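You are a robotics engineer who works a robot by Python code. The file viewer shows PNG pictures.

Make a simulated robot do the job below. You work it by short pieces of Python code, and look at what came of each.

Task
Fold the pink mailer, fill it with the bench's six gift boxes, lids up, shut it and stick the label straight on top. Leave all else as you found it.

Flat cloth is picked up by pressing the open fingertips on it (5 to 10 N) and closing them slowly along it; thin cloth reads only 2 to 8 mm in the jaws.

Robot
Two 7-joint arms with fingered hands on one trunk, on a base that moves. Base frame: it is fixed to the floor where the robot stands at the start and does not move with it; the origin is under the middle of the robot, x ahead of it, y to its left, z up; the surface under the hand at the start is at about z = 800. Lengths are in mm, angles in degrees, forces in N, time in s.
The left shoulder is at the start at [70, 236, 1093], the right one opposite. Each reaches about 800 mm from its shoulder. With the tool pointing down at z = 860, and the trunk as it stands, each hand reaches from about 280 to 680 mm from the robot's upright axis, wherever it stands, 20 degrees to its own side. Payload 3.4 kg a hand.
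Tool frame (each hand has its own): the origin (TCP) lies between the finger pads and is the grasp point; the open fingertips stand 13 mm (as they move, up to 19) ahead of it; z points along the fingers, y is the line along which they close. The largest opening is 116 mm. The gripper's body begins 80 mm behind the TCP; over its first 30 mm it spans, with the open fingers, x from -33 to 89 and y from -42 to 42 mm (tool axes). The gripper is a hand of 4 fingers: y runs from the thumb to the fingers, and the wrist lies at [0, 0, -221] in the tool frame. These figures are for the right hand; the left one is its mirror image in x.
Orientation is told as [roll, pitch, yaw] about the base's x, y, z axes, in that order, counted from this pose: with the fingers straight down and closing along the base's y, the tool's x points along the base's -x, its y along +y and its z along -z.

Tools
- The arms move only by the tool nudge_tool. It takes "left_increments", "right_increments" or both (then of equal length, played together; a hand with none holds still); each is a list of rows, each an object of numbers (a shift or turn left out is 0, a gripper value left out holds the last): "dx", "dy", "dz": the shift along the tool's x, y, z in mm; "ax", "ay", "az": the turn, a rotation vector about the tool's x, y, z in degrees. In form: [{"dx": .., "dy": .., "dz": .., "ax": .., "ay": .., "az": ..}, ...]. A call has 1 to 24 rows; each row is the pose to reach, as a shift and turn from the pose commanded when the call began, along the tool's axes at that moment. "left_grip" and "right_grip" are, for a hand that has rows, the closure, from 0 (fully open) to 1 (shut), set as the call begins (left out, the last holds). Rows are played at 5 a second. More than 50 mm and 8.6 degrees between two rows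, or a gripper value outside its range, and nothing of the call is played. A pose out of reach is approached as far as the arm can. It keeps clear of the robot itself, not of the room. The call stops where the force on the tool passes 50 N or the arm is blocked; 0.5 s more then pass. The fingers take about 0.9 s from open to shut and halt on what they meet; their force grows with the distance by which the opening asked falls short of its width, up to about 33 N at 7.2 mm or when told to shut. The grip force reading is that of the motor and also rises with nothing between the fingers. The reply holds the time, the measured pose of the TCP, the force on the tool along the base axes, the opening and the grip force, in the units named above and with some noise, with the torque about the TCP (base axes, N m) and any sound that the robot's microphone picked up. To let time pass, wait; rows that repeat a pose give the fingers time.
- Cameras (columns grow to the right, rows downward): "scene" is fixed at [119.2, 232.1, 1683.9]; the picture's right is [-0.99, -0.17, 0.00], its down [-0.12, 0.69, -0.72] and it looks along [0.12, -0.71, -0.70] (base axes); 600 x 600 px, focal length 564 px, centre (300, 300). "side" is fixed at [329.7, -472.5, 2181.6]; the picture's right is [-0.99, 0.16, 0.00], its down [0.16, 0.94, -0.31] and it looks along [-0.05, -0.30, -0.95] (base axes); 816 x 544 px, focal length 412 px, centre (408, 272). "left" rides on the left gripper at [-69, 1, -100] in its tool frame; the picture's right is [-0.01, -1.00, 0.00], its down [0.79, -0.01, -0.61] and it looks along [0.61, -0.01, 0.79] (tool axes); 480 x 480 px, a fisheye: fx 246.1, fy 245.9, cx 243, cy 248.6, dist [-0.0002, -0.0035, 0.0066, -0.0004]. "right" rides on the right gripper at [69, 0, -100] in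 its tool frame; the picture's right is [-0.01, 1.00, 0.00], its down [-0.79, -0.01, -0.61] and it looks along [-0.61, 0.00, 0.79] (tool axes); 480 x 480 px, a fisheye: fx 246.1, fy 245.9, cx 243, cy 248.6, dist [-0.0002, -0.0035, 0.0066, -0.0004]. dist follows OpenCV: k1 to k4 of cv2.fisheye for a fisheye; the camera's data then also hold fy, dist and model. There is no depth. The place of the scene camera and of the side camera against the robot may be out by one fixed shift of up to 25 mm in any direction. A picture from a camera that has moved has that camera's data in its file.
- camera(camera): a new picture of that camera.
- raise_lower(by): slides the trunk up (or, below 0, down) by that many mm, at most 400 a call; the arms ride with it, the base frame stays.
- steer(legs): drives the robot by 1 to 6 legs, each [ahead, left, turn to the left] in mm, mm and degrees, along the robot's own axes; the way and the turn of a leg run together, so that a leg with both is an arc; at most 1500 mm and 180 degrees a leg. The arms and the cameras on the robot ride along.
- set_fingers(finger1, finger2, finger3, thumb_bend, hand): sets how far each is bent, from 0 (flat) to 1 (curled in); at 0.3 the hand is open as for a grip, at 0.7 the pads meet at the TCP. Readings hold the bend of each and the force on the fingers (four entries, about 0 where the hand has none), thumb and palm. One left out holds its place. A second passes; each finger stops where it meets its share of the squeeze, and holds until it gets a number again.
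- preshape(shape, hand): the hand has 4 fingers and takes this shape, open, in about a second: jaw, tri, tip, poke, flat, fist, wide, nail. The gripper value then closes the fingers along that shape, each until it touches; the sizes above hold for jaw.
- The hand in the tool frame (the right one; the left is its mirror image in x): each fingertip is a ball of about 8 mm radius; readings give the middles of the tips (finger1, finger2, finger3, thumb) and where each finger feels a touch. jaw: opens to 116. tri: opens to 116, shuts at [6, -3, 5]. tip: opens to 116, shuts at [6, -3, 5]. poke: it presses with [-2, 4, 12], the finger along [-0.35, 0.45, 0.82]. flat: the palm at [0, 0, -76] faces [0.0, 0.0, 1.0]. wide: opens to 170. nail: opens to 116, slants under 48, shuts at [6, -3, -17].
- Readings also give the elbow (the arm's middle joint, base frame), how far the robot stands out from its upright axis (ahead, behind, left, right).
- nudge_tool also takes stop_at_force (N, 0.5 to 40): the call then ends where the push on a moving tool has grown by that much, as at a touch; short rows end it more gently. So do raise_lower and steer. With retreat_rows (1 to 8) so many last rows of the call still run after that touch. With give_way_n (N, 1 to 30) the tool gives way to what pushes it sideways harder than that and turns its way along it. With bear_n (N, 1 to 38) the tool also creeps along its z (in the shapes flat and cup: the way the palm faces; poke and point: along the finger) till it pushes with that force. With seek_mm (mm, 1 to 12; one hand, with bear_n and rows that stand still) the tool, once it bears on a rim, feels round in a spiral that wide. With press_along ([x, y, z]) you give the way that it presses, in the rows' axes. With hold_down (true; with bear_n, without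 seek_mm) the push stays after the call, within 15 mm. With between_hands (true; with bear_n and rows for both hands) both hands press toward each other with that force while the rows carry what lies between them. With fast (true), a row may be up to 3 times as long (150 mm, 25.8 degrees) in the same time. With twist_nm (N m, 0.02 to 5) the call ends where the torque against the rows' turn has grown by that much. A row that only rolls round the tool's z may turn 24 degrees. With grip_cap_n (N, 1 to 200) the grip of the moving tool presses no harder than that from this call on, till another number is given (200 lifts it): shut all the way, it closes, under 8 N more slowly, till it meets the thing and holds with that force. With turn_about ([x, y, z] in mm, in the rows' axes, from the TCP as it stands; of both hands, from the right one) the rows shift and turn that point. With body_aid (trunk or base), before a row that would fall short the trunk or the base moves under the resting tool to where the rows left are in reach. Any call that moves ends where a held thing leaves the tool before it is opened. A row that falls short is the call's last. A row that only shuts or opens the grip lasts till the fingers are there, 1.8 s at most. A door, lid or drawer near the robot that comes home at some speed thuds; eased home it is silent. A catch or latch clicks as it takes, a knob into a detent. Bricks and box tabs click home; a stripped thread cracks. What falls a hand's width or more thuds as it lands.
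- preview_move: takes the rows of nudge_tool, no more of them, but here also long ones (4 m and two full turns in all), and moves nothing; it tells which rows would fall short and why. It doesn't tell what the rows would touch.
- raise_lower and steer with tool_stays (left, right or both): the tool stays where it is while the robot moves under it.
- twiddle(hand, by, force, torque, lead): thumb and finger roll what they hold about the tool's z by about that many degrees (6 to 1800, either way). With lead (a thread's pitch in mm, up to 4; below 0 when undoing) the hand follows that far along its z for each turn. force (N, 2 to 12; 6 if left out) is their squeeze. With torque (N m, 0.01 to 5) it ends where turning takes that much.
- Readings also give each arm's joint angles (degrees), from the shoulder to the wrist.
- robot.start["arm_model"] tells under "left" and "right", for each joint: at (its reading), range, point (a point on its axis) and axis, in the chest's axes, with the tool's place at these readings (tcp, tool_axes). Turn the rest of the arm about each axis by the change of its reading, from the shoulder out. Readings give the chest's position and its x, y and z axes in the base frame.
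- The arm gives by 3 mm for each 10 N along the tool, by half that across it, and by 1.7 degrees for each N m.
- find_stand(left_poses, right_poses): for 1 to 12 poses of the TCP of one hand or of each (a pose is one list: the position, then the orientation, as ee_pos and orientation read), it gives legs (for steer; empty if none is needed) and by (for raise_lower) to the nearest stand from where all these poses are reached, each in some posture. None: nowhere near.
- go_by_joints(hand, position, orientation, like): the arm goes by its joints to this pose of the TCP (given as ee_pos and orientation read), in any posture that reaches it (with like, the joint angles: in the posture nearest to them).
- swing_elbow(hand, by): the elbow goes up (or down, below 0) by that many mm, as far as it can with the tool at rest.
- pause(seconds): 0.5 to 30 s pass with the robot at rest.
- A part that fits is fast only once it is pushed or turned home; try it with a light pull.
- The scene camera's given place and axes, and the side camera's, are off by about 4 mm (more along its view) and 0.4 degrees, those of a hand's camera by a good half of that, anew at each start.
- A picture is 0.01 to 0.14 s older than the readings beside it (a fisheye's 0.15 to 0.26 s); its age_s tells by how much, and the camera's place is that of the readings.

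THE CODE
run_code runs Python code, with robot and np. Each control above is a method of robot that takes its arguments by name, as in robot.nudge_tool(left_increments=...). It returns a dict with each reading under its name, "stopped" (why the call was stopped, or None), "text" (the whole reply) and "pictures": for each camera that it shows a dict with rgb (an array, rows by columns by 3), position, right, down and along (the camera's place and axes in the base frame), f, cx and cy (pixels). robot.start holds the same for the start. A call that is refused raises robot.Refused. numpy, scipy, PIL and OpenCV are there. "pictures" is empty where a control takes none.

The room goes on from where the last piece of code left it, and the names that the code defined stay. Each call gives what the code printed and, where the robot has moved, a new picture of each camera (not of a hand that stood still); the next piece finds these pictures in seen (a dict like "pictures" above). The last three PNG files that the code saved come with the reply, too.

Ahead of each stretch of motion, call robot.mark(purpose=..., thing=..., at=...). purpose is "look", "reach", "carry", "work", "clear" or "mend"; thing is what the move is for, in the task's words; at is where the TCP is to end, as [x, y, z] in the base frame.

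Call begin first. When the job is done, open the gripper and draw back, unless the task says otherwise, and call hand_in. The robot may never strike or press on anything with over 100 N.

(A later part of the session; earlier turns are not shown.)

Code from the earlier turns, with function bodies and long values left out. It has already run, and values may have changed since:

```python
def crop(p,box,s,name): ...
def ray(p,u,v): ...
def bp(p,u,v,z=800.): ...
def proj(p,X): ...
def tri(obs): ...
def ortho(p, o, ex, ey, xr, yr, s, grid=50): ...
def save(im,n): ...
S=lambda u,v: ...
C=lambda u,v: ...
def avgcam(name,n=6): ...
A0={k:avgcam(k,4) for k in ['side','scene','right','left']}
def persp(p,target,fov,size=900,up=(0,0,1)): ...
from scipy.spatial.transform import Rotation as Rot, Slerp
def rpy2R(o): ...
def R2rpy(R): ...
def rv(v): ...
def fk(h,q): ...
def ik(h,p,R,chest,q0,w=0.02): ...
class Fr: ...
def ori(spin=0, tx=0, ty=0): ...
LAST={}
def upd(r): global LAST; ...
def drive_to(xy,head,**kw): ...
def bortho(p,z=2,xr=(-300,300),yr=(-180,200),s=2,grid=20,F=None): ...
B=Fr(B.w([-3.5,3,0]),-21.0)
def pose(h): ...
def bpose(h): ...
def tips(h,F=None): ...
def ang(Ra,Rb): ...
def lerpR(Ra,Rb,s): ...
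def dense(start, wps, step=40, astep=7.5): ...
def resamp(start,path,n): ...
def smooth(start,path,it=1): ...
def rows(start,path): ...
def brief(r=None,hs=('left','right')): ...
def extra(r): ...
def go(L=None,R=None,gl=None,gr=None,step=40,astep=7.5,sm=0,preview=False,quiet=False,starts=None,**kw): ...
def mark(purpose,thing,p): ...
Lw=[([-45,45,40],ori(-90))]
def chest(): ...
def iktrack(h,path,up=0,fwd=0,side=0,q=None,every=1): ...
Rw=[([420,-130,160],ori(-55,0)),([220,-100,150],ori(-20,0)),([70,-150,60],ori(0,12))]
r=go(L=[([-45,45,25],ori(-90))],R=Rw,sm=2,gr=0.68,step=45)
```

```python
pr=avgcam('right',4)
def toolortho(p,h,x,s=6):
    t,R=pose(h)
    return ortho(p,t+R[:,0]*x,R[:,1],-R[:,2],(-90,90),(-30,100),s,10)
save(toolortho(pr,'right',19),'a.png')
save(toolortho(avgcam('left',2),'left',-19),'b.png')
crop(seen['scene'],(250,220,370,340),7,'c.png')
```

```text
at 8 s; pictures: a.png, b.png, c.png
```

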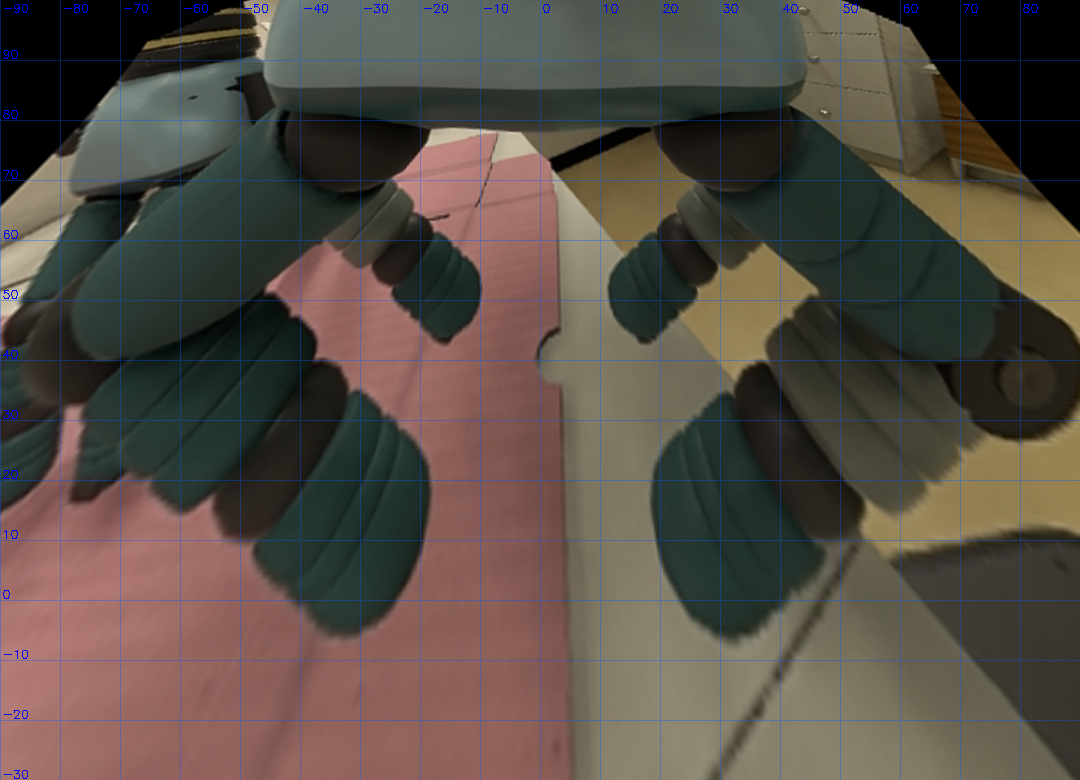

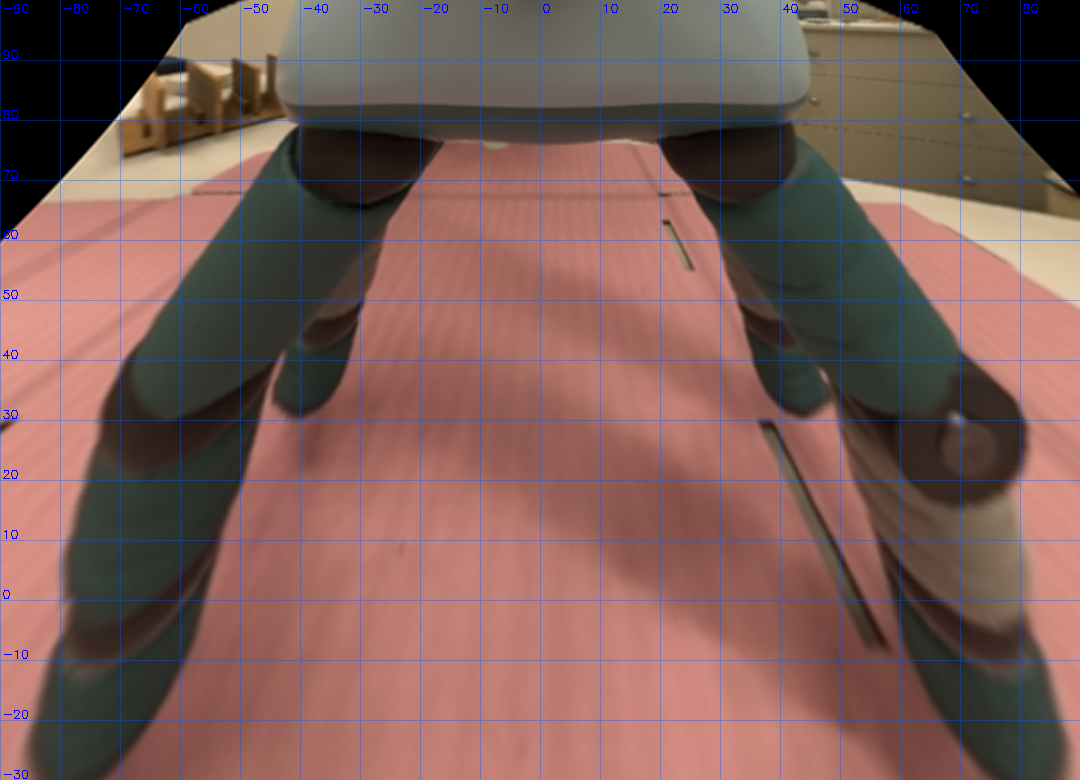

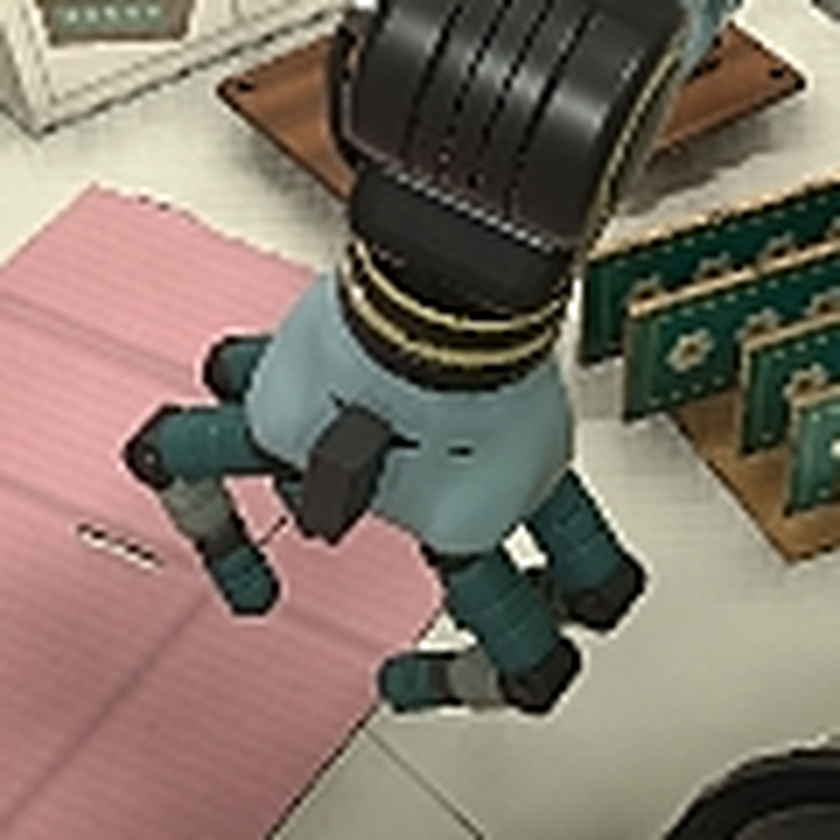

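```python
mark('reach','pink mailer',[-55,45,14])
r=go(L=[([-55,45,28],ori(-90))],R=[([72,-132,8],ori(0,5))],gl=0.6,step=15)
print(tips('left'),tips('right'))
mark('work','pink mailer',[-55,45,14])
r=upd(robot.nudge_tool(left_increments=[{'dz':6},{'dz':7},{'dz':7},{'dz':7},{'dz':7}],bear_n=8,hold_down=True)); extra(r); brief(r); print(tips('left'))
```

```text
>> left joints allow a turn about the tool's z of: [130.0, -210.0]
  >> right joints allow a turn about the tool's z of: [270.0, -80.0]
left p [-55.8  46.   28.2] z [-0.0, -0.0, -1.0] x [-0.0, -1.0, 0.0] F [-0.8 -0.1  0.8] w 45.1 gf 0.0 ff [0.0, 0.1, 0.1, 0.0, 0.1, 0.0] q [82, 18, -86, 75, -98, 89, -33]
right p [  74.  -133.5    8.1] z [-0.0, 0.09, -1.0] x [1.0, -0.0, -0.0] F [-1.1  0.2 -0.4] w 37.4 gf 0.1 ff [0.0, 0.1, 0.1, 0.0, 0.0, 0.1] q [68, 37, -82, 127, 67, -95, -93]
[[-87.1  64.6  23.7]
 [-86.8  26.9  23.1]
 [-24.8  27.2  22.8]
 [-24.8  65.6  22.4]] [[  93.2 -161.5   21.2]
 [  54.2 -160.6   21.8]
 [  55.2 -108.9   26.1]
 [  93.9 -109.5   27. ]]
  >> left_touch: [[-17.8, 34.6, 14.0], [18.7, 33.8, 13.5], [18.9, -34.3, 14.4], [-18.5, -34.1, 14.2]]
  >> left joints allow a turn about the tool's z of: [130.0, -210.0]
left p [-55.8  45.1  16.5] z [0.0, 0.0, -1.0] x [-0.0, -1.0, -0.0] F [ 0.4 -1.5 10.6] w 46.3 gf 0.2 ff [1.9, 2.2, 1.7, 0.1, 3.9, 0.0] q [81, 17, -87, 74, -98, 88, -34]
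right p [  72.9 -133.8    8.6] z [-0.0, 0.09, -1.0] x [1.0, -0.0, -0.0] F [0.8 0.9 0.5] w 37.4 gf 0.2 ff [0.0, 0.0, 0.0, 0.0, 0.0, 0.0] q [68, 37, -83, 126, 67, -95, -93]
[[-87.1  63.7  12. ]
 [-86.8  26.   11.4]
 [-24.8  26.3  11.1]
 [-24.8  64.7  10.7]]
at 12 s; pictures: scene, right, left, side
```

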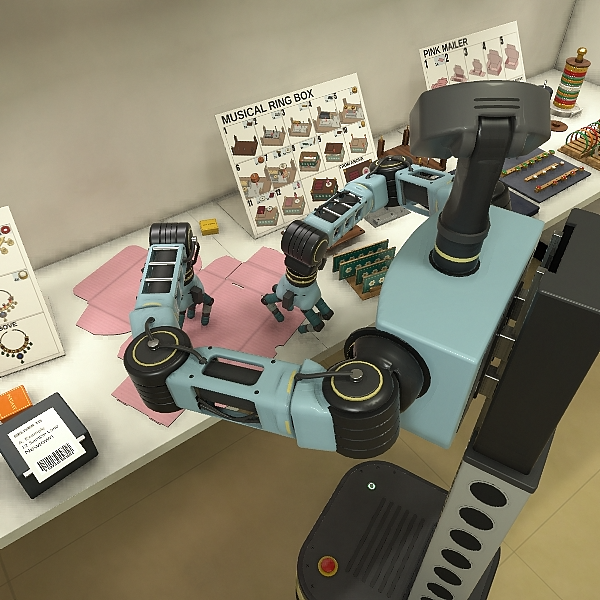

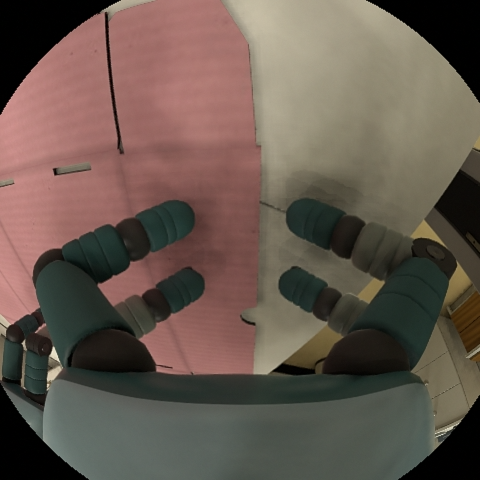

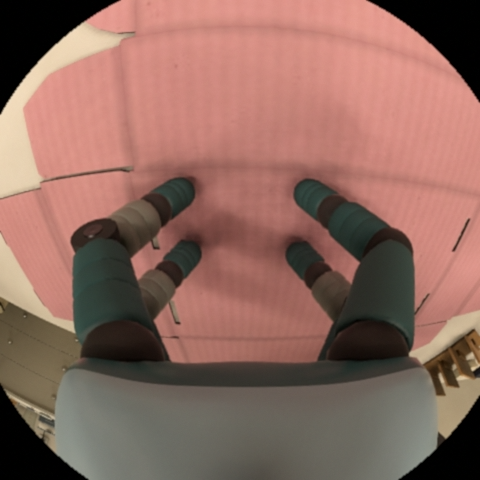

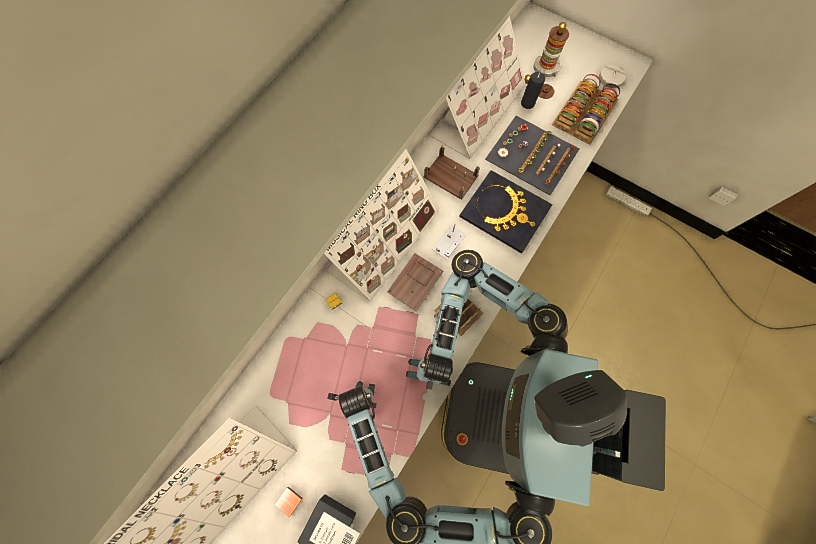

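```python
def extra(r):
    known=('t:','left_','right_','trunk','robot x','stands out','chest','left joints','right joints')
    for l in r['text'].split('\n'):
        if l.strip() and (not l.startswith(known) or 'touch' in l): print('  >>',l)
    if r.get('stopped'): print('STOPPED:',r['stopped'])
pr2=avgcam('right',4)
save(np.hstack([bortho(pr,2,(40,220),(-180,0),4,10),bortho(pr2,2,(40,220),(-180,0),4,10)]),'a.png')
crop(pr2,(80,0,400,320),3.5,'b.png')
```

```text
at 12 s; pictures: a.png, b.png
```

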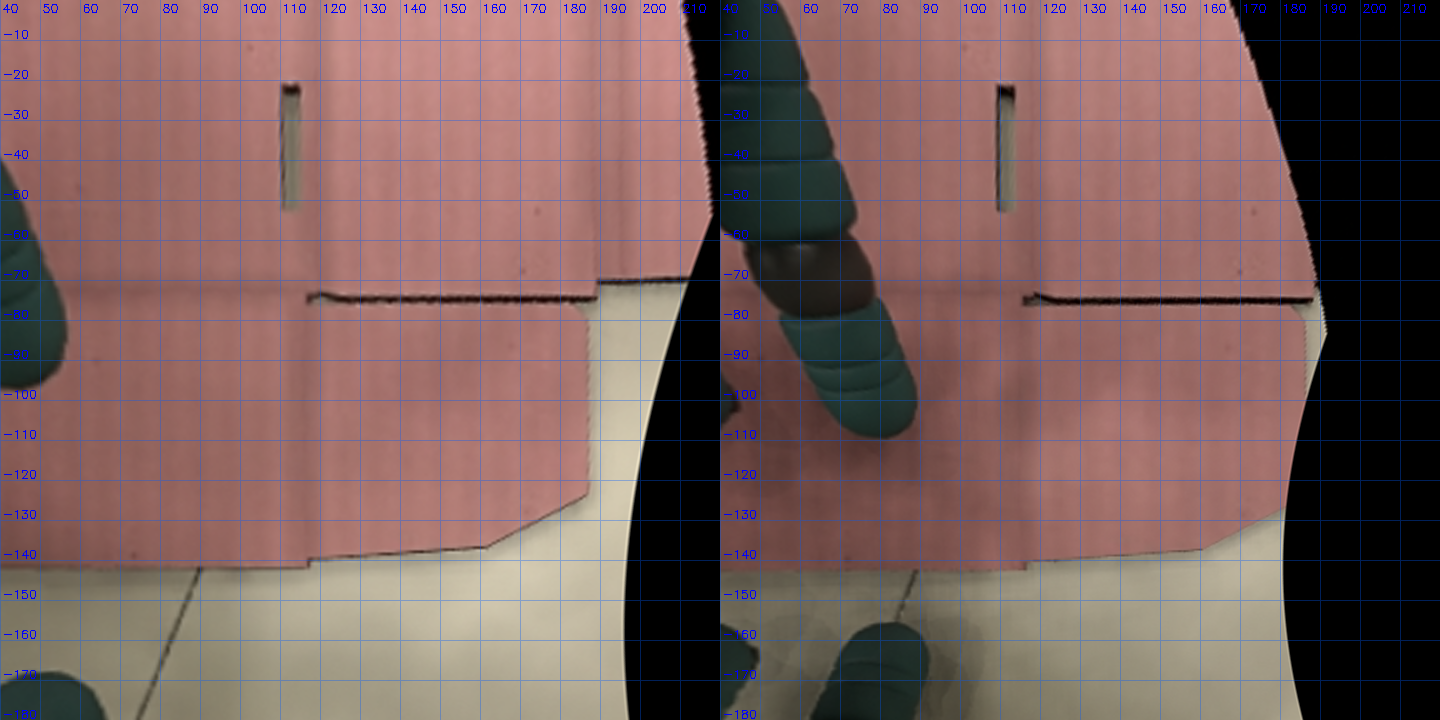

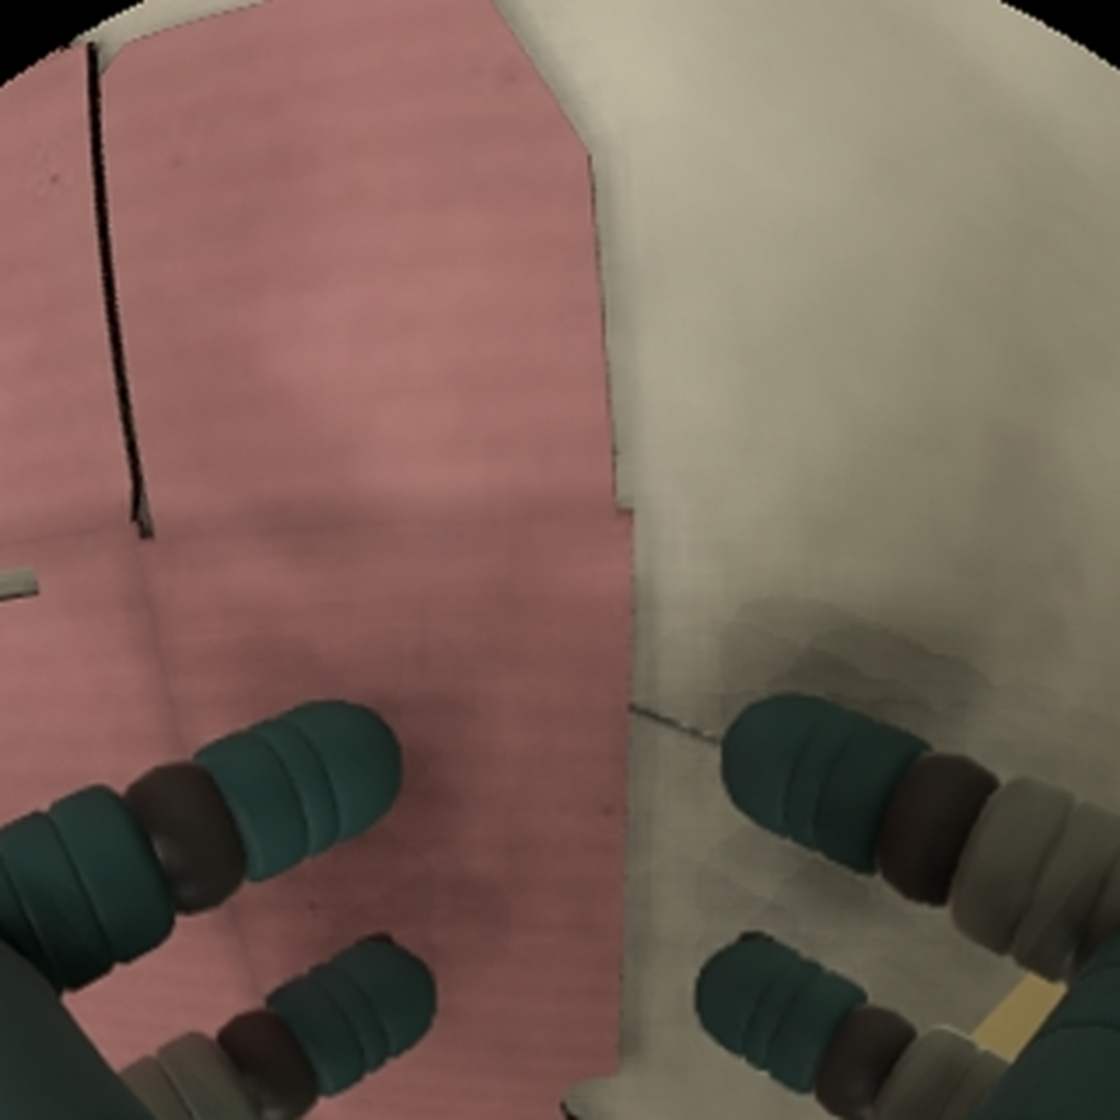

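```python
mark('reach','pink mailer front wall',[73,-132,-4])
r=upd(robot.nudge_tool(right_increments=[{'dz':8},{'dz':10},{'dz':10},{'dz':10},{'dz':10}],bear_n=2.5)); extra(r); brief(r); print(tips('right'), r['right_fingertips'])
```

```text
>> left_touch: [[-18.5, 33.6, 13.3], [19.0, 33.9, 13.2], [19.2, -34.5, 13.5], [-19.2, -34.2, 12.4]]
  >> right_touch: [[20.7, 24.2, -7.1], -, -, -]
left p [-55.9  45.1  16.4] z [0.0, 0.0, -1.0] x [-0.0, -1.0, -0.0] F [-0.8  0.4  8.4] w 46.7 gf 0.1 ff [1.9, 2.4, 1.7, 0.0, 2.6, 0.1] q [81, 17, -87, 74, -98, 88, -34]
right p [  71.4 -132.6   -3.5] z [-0.0, 0.09, -1.0] x [1.0, -0.0, -0.0] F [-0.4 -0.6  0.7] w 37.4 gf 0.1 ff [0.5, 0.1, 0.0, 0.1, 0.0, 0.0] q [67, 37, -84, 126, 65, -94, -93]
[[  90.6 -160.6    9.6]
 [  51.6 -159.6   10.2]
 [  52.6 -107.9   14.5]
 [  91.4 -108.5   15.4]] [[19.2, 26.7, -15.6], [-19.8, 25.8, -16.0], [-18.9, -26.1, -15.7], [19.8, -25.7, -16.8]]
at 13 s; pictures: scene, right, side
```

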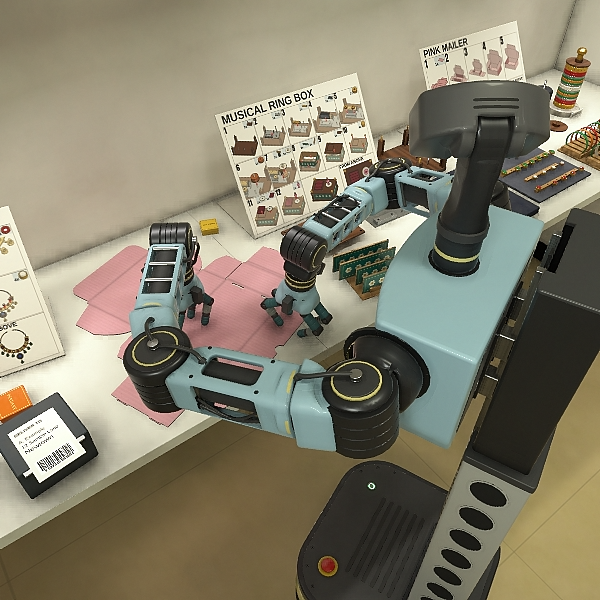

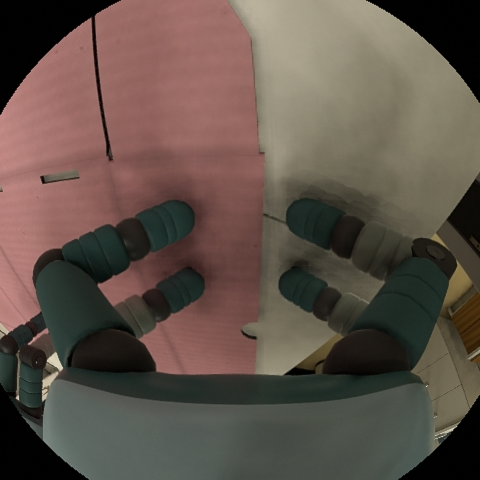

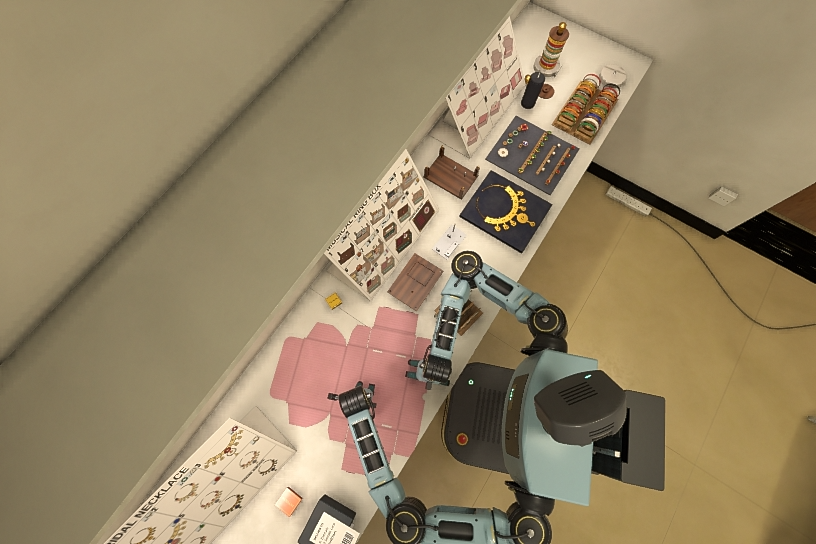

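```python
def rel(h,ds,Rs=None):
    # shifts in box frame -> rows
    p,R=bpose(h)
    return rows((p,R),[(p+np.array(d,float),R if Rs is None else Rs[i]) for i,d in enumerate(ds)])
mark('work','pink mailer front wall',[72,-114,-4])
r=upd(robot.nudge_tool(right_increments=rel('right',[[0,y,-0.7] for y in (4,8,11,13,15,16.5,18,19,19,19)]),bear_n=2.5)); extra(r); brief(r); print(tips('right'), r['right_fingertips'])
crop(avgcam('right',2),(160,100,400,340),4,'b.png')
```

```text
>> left_touch: [[-18.1, 34.9, 13.2], -, [19.5, -33.2, 12.6], [-17.8, -34.4, 12.8]]
  >> right_touch: [[16.8, 25.2, -8.3], [-20.2, 25.2, -8.0], -, -]
left p [-55.6  45.3  16.4] z [0.0, 0.0, -1.0] x [0.0, -1.0, 0.0] F [-1.3  2.1  6.8] w 46.7 gf 0.1 ff [2.2, 0.0, 3.0, 0.0, 2.0, 0.0] q [81, 17, -87, 74, -98, 88, -34]
right p [  72.6 -115.6   -4.4] z [-0.0, 0.09, -1.0] x [1.0, 0.0, -0.0] F [ 1.1 -3.7  1.7] w 37.4 gf 0.1 ff [2.8, 3.8, 0.0, 0.0, 0.0, 0.1] q [68, 36, -83, 122, 66, -93, -96]
[[  91.8 -143.6    8.7]
 [  52.8 -142.7    9.4]
 [  53.7  -91.    13.6]
 [  92.4  -91.5   14.5]] [[19.2, 26.7, -15.6], [-19.8, 25.8, -16.0], [-18.9, -26.1, -15.7], [19.8, -25.7, -16.8]]
at 16 s; pictures: scene, right, side, b.png
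```

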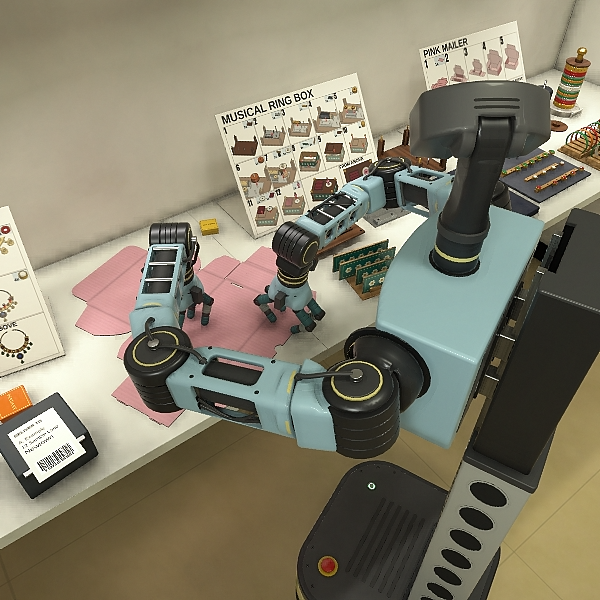

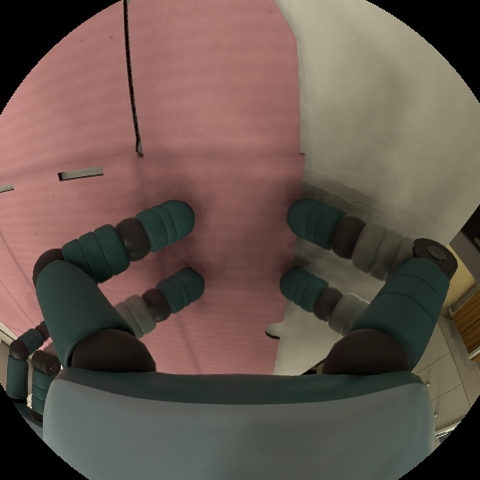

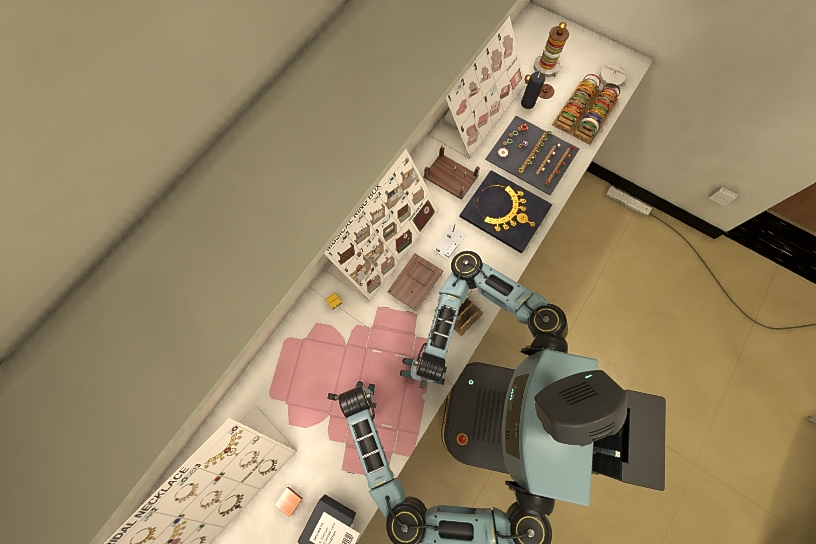

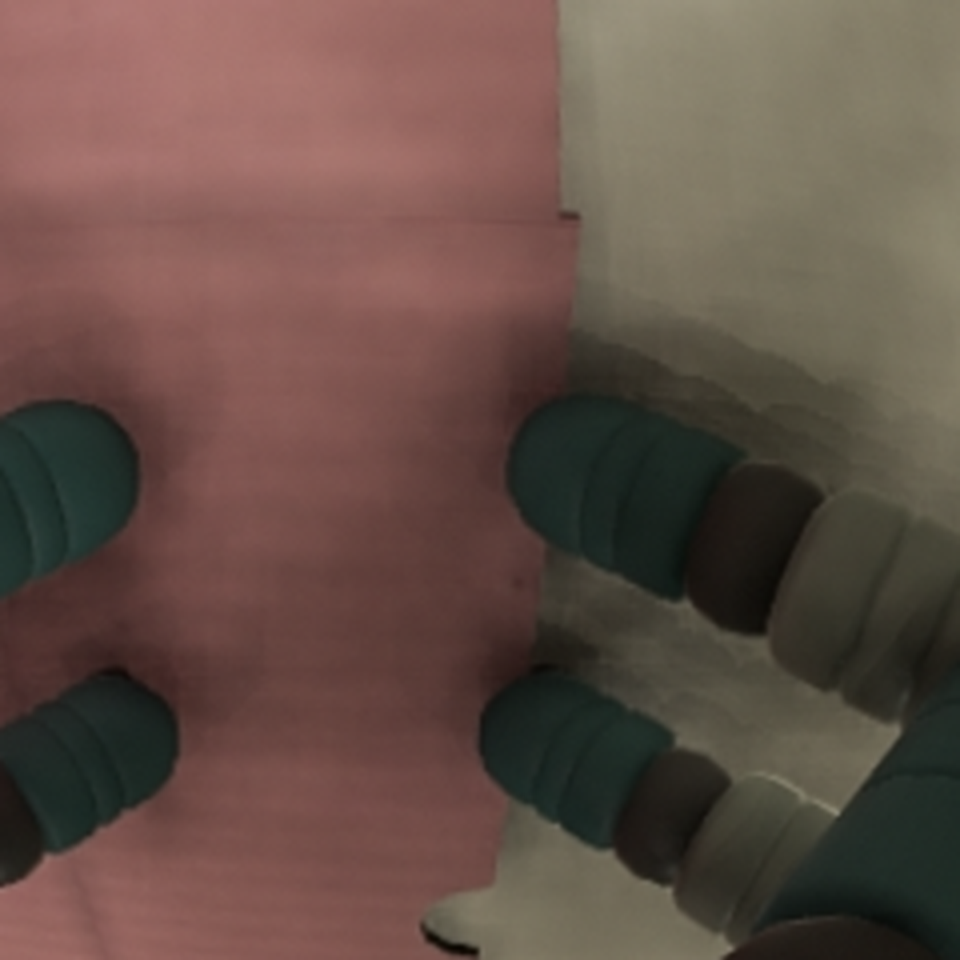

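```python
def arc_front(th,r,h=(-73,1.5)):
    t=np.radians(th); return np.array([0,h[0]-r*np.cos(t),h[1]+r*np.sin(t)])
n0=arc_front(-1,68)
mark('work','pink mailer front wall',[72,-111,20])
ds=[arc_front(t,67.6)-n0 for t in (1,3,6,10,15,20)]
print(np.array(ds))
r=upd(robot.nudge_tool(right_increments=rel('right',ds))); extra(r); brief(r); print(tips('right'))
crop(avgcam('right',2),(100,0,420,380),3,'b.png')
```

```text
[[ 0.   0.4  2.4]
 [ 0.   0.5  4.7]
 [ 0.   0.8  8.3]
 [ 0.   1.4 12.9]
 [ 0.   2.7 18.7]
 [ 0.   4.5 24.3]]
  >> left_touch: [[-17.8, 34.2, 13.9], -, [20.5, -34.9, 13.1], [-17.0, -34.1, 13.4]]
left p [-56.2  46.6  16.3] z [-0.0, 0.0, -1.0] x [0.0, -1.0, -0.0] F [-0.3  1.3  8.1] w 47.2 gf 0.1 ff [5.2, 0.0, 2.6, 0.1, 0.4, 0.0] q [81, 17, -87, 74, -99, 88, -33]
right p [  72.6 -109.5   20.4] z [-0.0, 0.09, -1.0] x [1.0, -0.0, -0.0] F [-0.  -0.5  0.4] w 36.8 gf 0.1 ff [0.1, 0.0, 0.0, 0.1, 0.1, 0.0] q [70, 36, -81, 122, 70, -96, -96]
[[  92.1 -136.3   34.9]
 [  52.8 -136.6   34.1]
 [  53.8  -84.9   38.4]
 [  92.5  -85.5   39.3]]
at 17 s; pictures: scene, right, side, b.png
```

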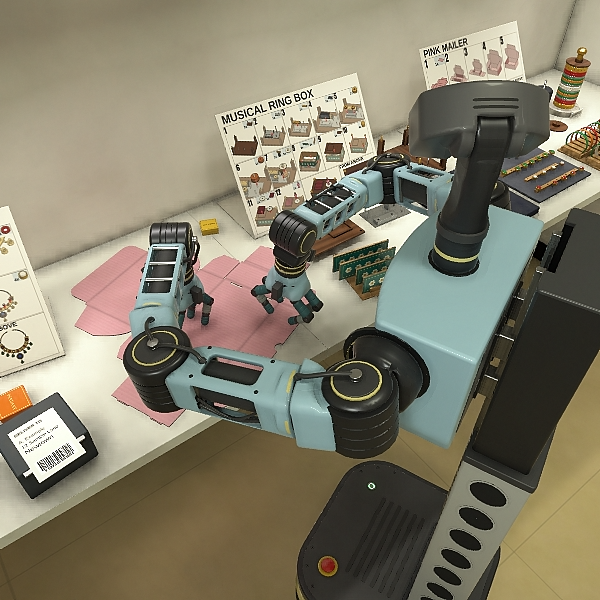

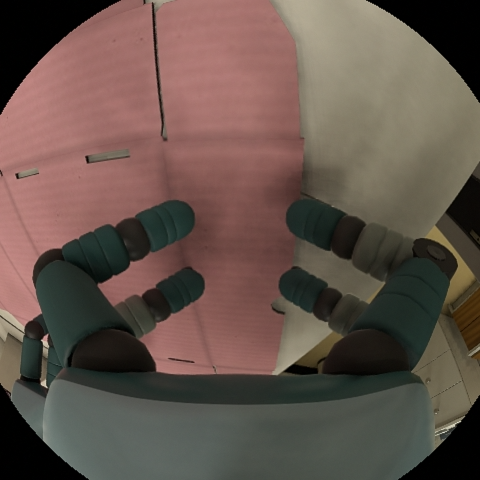

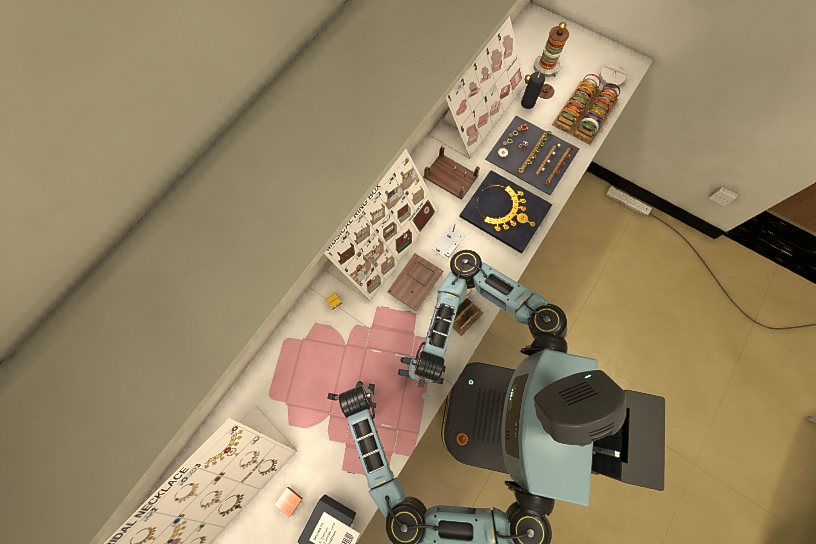

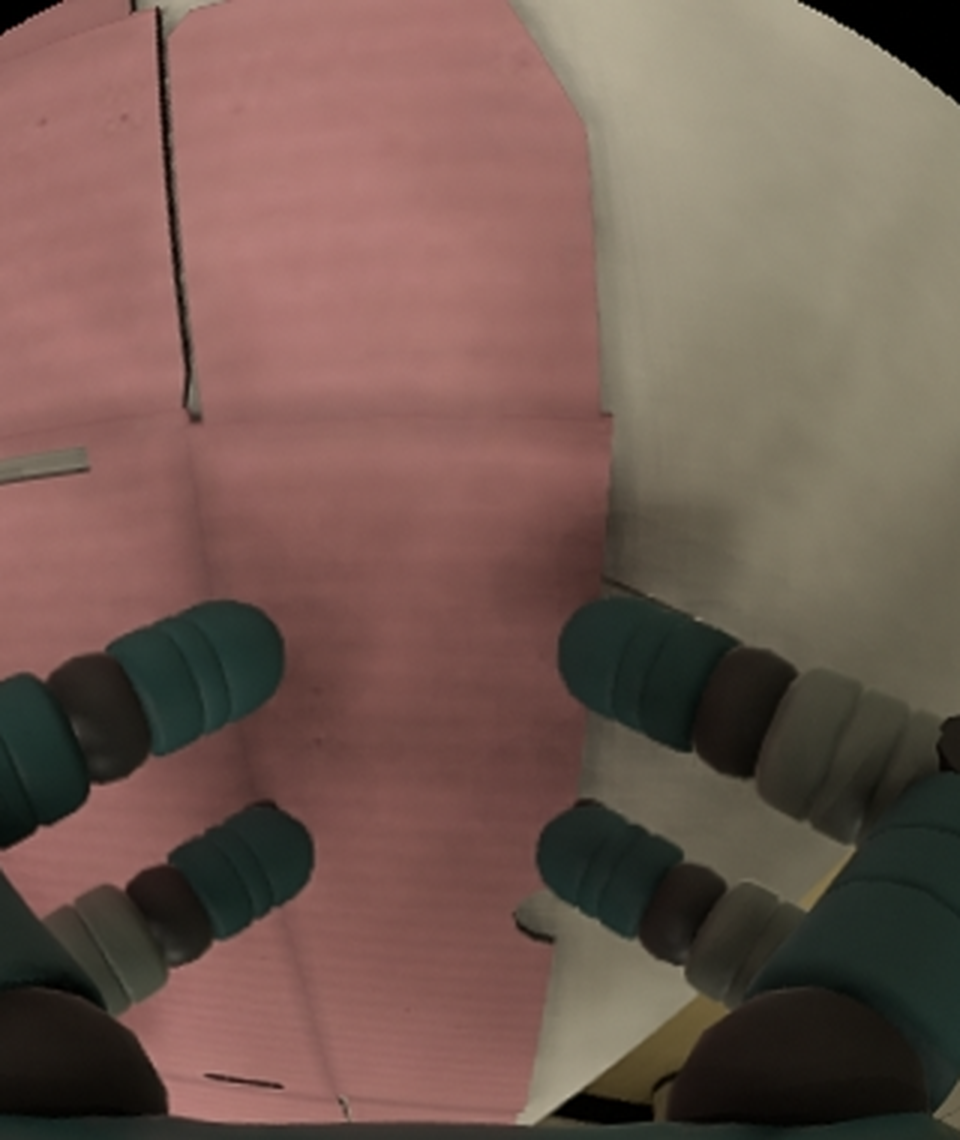

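```python
pr3=avgcam('right',4)
save(np.hstack([bortho(pr2,2,(20,200),(-180,40),4,10),bortho(pr3,2,(20,200),(-180,40),4,10)]),'a.png')
ps=avgcam('side',4)
save(np.hstack([bortho(A0['side'],2,(-300,300),(-180,400),1.2,50),bortho(ps,2,(-300,300),(-180,400),1.2,50)]),'b.png')
```

```text
at 17 s; pictures: a.png, b.png
```

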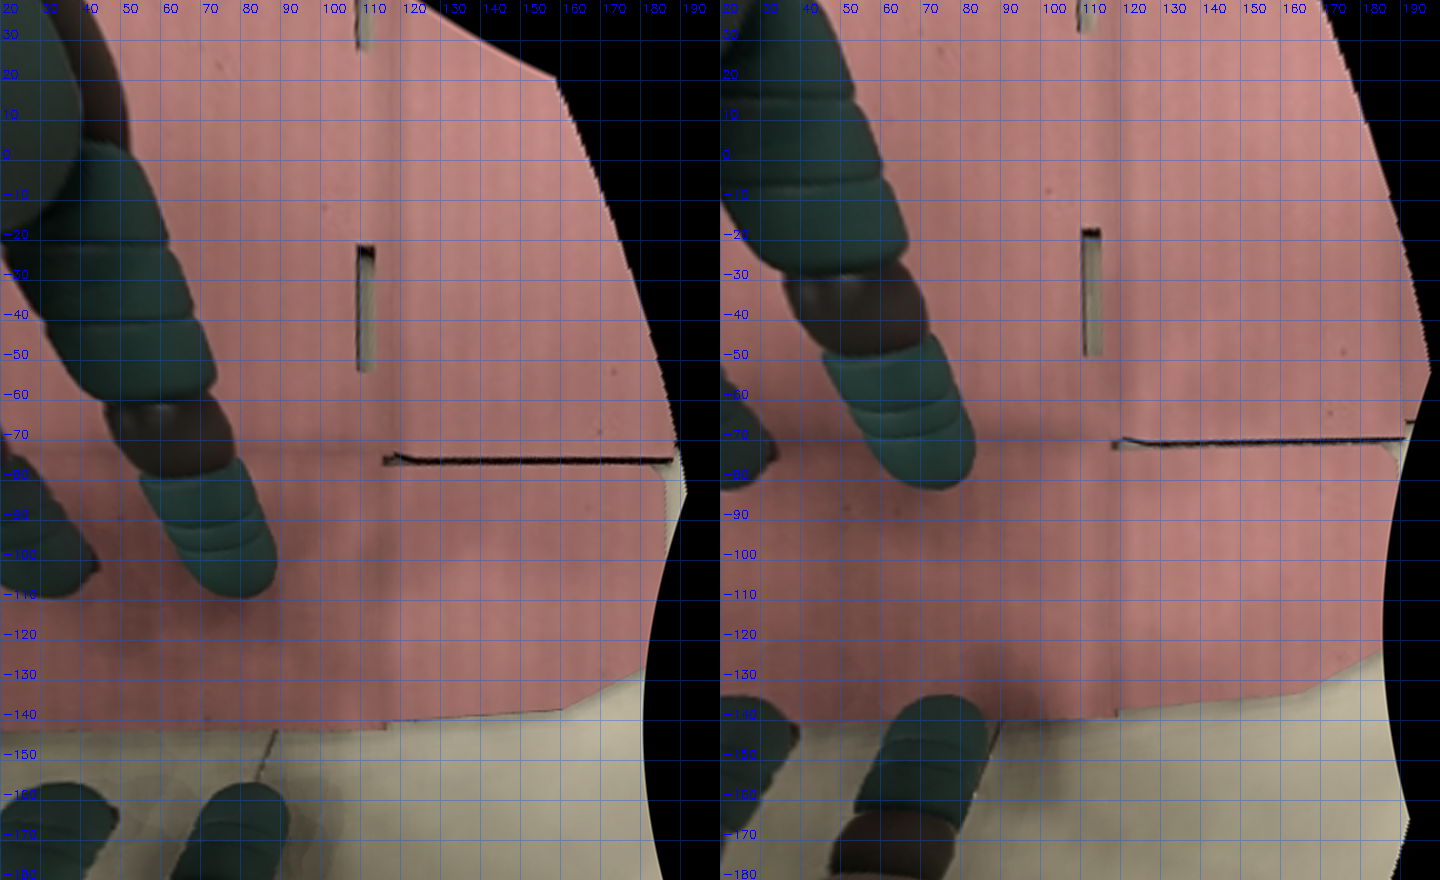

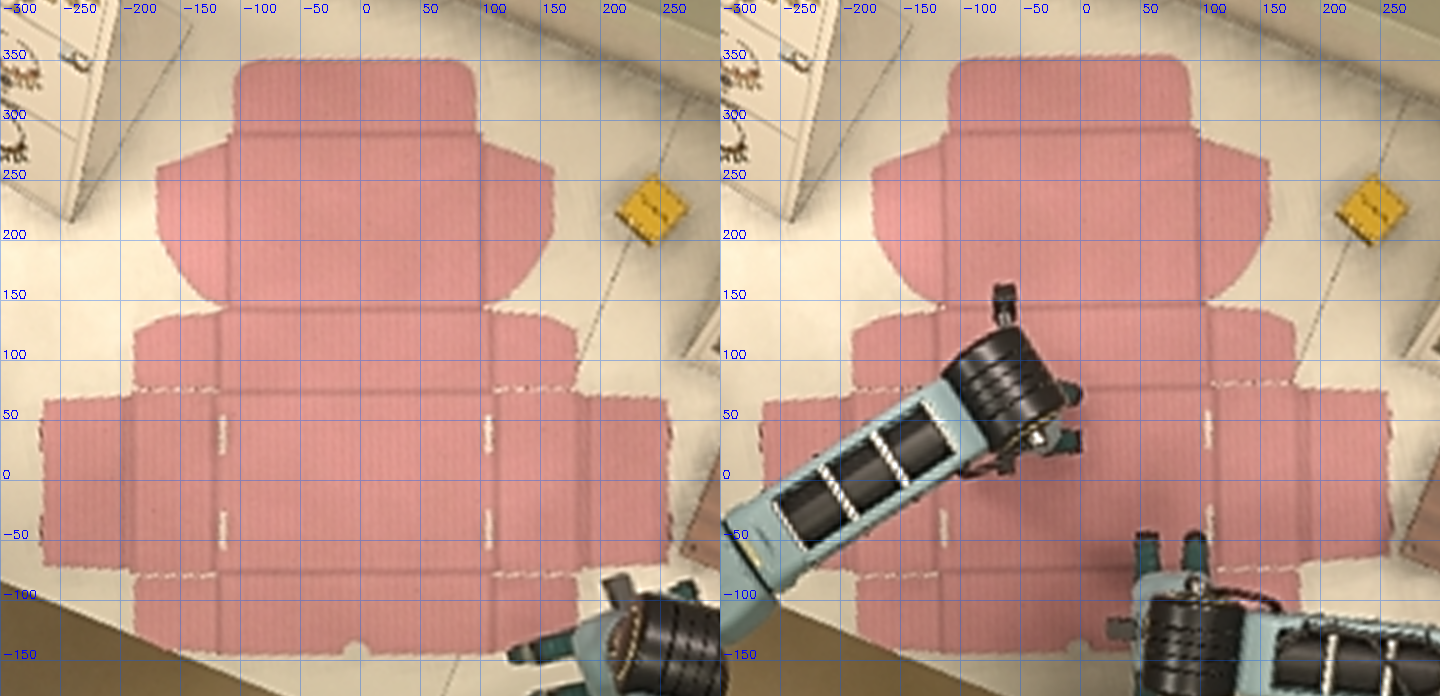

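```python
def camrel(p,h):
    t,R=pose(h); return {k:(R.T@(np.array(p[k])-t) if k=='position' else R.T@np.array(p[k])) for k in ('position','right','down','along')}
CR=camrel(pr3,'right'); print(CR)
def mkcam(p,C,t,R):
    q=dict(p); q['position']=t+R@C['position']
    for k in ('right','down','along'): q[k]=R@C[k]
    return q
pc=mkcam(pr3,CR,B.w([72.6,-115.6,-4.4]),B.R@ori(0,5))
for u,v in [(580,215),(568,380),(538,600),(495,880)]:
    print(B.l(bp(pc,160+u/4-.4,100+v/4-.4,803)))
print(proj(pc,B.w([[91.8,-143.6,8.7],[52.8,-142.7,9.4]])), (proj(pc,B.w([[91.8,-143.6,8.7],[52.8,-142.7,9.4]]))-[160,100])*4)
# nail bumps on the far pair of fingers
t,R=pose('right'); pt=mkcam(pr3,CR,np.zeros(3),np.eye(3))
for u,v in [(265,800),(585,800),(283,850),(568,850)]:
    w=ray(pt,100+u/3-.33,v/3-.33); o=pt['position']; print(o+w*(-19-o[0])/w[0])
crop(pr3,(150,250,340,320),7,'b.png')
```

```text
{'position': array([ 69.3,   2.7, -99.7]), 'right': array([-0.,  1., -0.]), 'down': array([-0.8, -0. , -0.6]), 'along': array([-0.6, -0. ,  0.8])}
[ 118.1 -142.1    3. ]
[ 100.6 -142.6    3. ]
[  72.4 -142.6    3. ]
[  17.7 -143.3    3. ]
[[303.1 220.4]
 [290.2 288.5]] [[572.4 481.5]
 [520.9 753.8]]
[-19. -28.   0.]
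[-19.   30.5  -0.3]
[-19.  -22.7 -12.8]
[-19.   25.5 -13. ]
at 17 s; pictures: b.png
```

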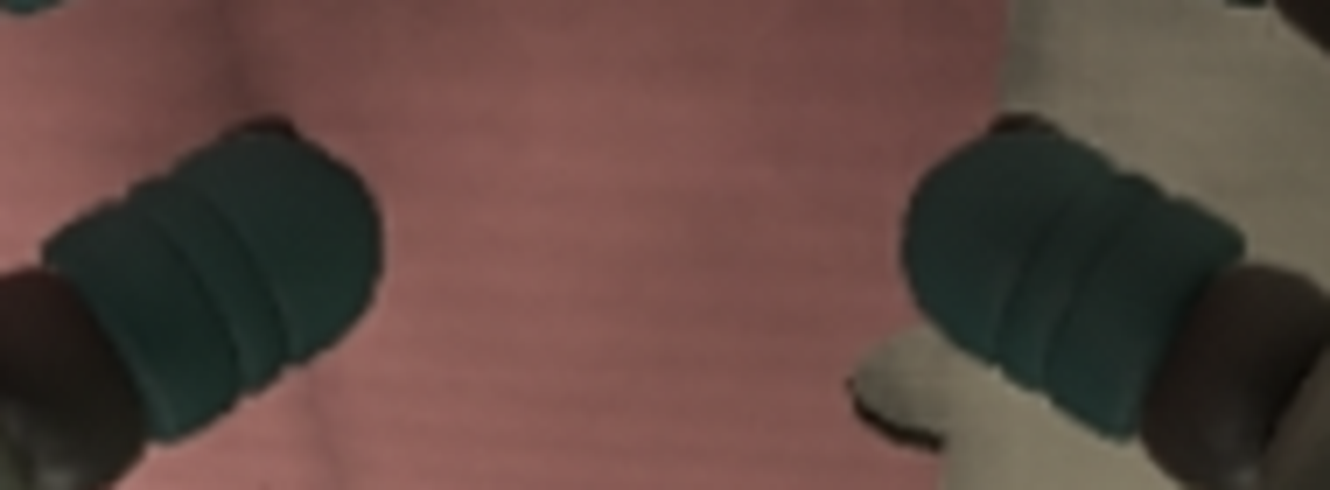

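```python
B=Fr(B.w([2,2,0]),-20.3)
def sync():
    r=robot.camera(camera='side'); 
    if 'left_ee_pos' in r: upd(r)
    return r
r=sync(); print([k for k in r if k!='pictures'][:8])
mark('mend','pink mailer',[-55,45,14])
r=upd(robot.nudge_tool(left_increments=[{'dz':3},{'dz':3},{'dz':3},{'dz':3}],bear_n=22,hold_down=True)); extra(r)
NAIL=np.array([0,24.9,-7.3])   # nail edge of the +y fingers in the tool frame
Rn=ori(0,15)
tp=np.array([55,-149,5.])-Rn@NAIL
mark('mend','pink mailer front wall',tp)
r=go(R=[(tp+[0,-1,8],Rn),(tp,Rn)],step=12)
r=upd(robot.nudge_tool(right_increments=rel('right',[[0,0,-3],[0,0,-4.5],[0,2,-4.5],[0,5,-4.5],[0,7,-4.5],[0,8.5,-4.5],[0,10,-4.5],[0,10,-4.5]]),bear_n=2,press_along=list(Rn.T@[0,0,-1.]))); extra(r); brief(r)
p,R=bpose('right'); print('nail',p+R@NAIL)
```

```text
['stopped', 'text', 'taken']
  >> left_touch: [[-17.7, 34.9, 13.5], [19.6, 34.4, 12.7], [18.4, -33.9, 13.0], [-17.8, -33.1, 13.0]]
  >> left_touch: [[-17.0, 33.7, 13.7], [20.1, 33.9, 13.9], [19.6, -33.3, 14.1], [-16.9, -33.7, 14.6]]
right p [  54.2 -122.7    4.4] z [0.0, 0.26, -0.97] x [1.0, -0.0, 0.0] F [-0.3  0.2  0.6] w 36.8 gf 0.1 ff [0.0, 0.1, 0.0, 0.1, 0.0, 0.1] q [69, 34, -87, 128, 56, -95, -89]
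  >> left_touch: [[-16.9, 33.4, 13.3], [19.9, 34.0, 13.5], [20.0, -34.4, 13.1], [-16.6, -33.7, 13.5]]
  >> right_touch: [[17.7, 24.6, -8.7], [-19.2, 24.8, -7.9], -, -]
left p [-56.6  45.5  15.5] z [0.0, 0.0, -1.0] x [-0.01, -1.0, -0.0] F [ 0.1  5.5 23.4] w 45.9 gf 0.0 ff [4.0, 6.7, 6.5, 0.0, 6.0, 0.0] q [81, 17, -87, 73, -98, 88, -34]
right p [  55.5 -115.     1.3] z [0.0, 0.26, -0.97] x [1.0, 0.0, 0.0] F [ 1.  -9.6  5.3] w 37.7 gf 0.0 ff [5.0, 6.6, 0.0, 0.0, 0.0, 0.0] q [68, 34, -87, 126, 56, -94, -90]
nail [  55.5 -140.9    2. ]
at 23 s; pictures: scene, right, side
```

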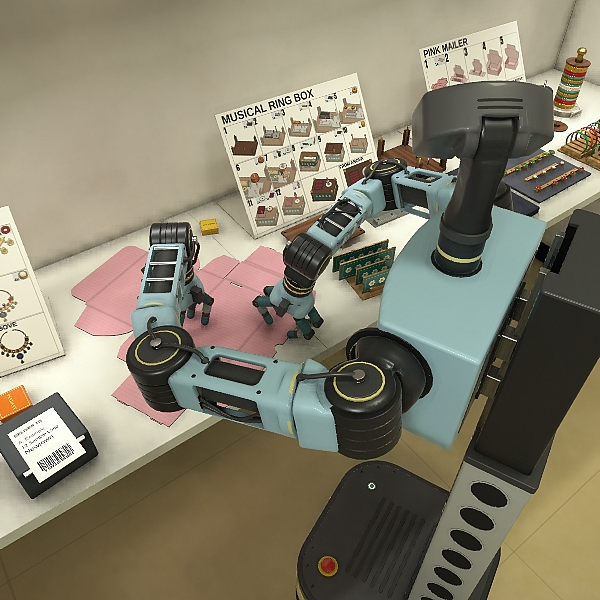

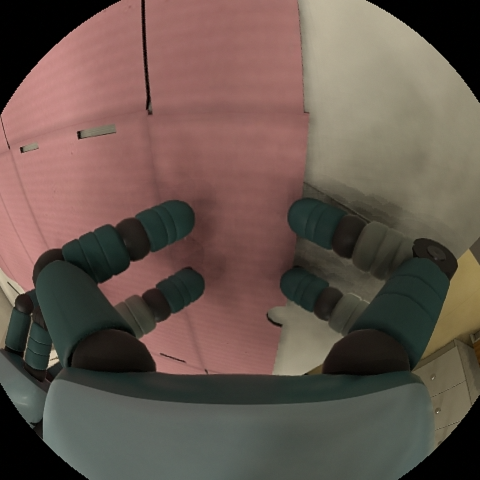

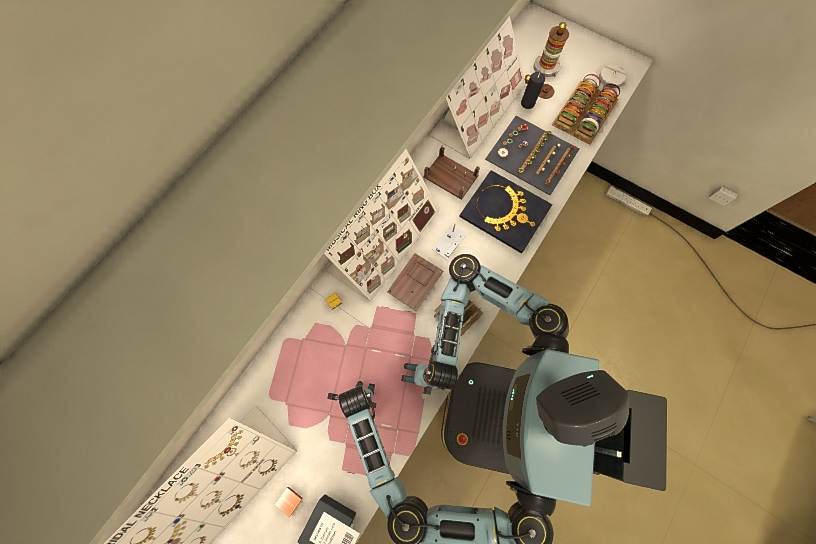

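```python
mark('work','pink mailer front wall',[55,-112,20])
n0=arc_front(0,68)
p,R=bpose('right')
ds=[arc_front(t,68)-n0 for t in (1,2,4,7,10,13,16)]
r=upd(robot.nudge_tool(right_increments=rel('right',ds),bear_n=6,press_along=list(R.T@[0,1,-0.1]))); extra(r); brief(r)
p,R=bpose('right'); print('nail',p+R@NAIL)
```

```text
>> left_touch: [[-17.8, 34.9, 14.1], [19.7, 33.9, 12.2], [18.9, -35.1, 14.5], [-19.8, -35.8, 14.0]]
left p [-56.8  45.7  15.6] z [0.0, 0.0, -1.0] x [-0.01, -1.0, -0.0] F [ 0.8  0.8 20.8] w 47.1 gf 0.0 ff [8.9, 4.0, 6.2, 0.0, 2.2, 0.0] q [81, 17, -87, 73, -98, 88, -34]
right p [  56.6 -111.3   17.9] z [0.0, 0.26, -0.97] x [1.0, 0.0, 0.0] F [-0.4  0.2 -1.3] w 36.9 gf 0.1 ff [0.0, 0.0, 0.0, 0.1, 0.0, 0.0] q [70, 34, -85, 127, 58, -95, -90]
nail [  56.6 -137.2   18.5]
at 25 s; pictures: scene, right, side
```

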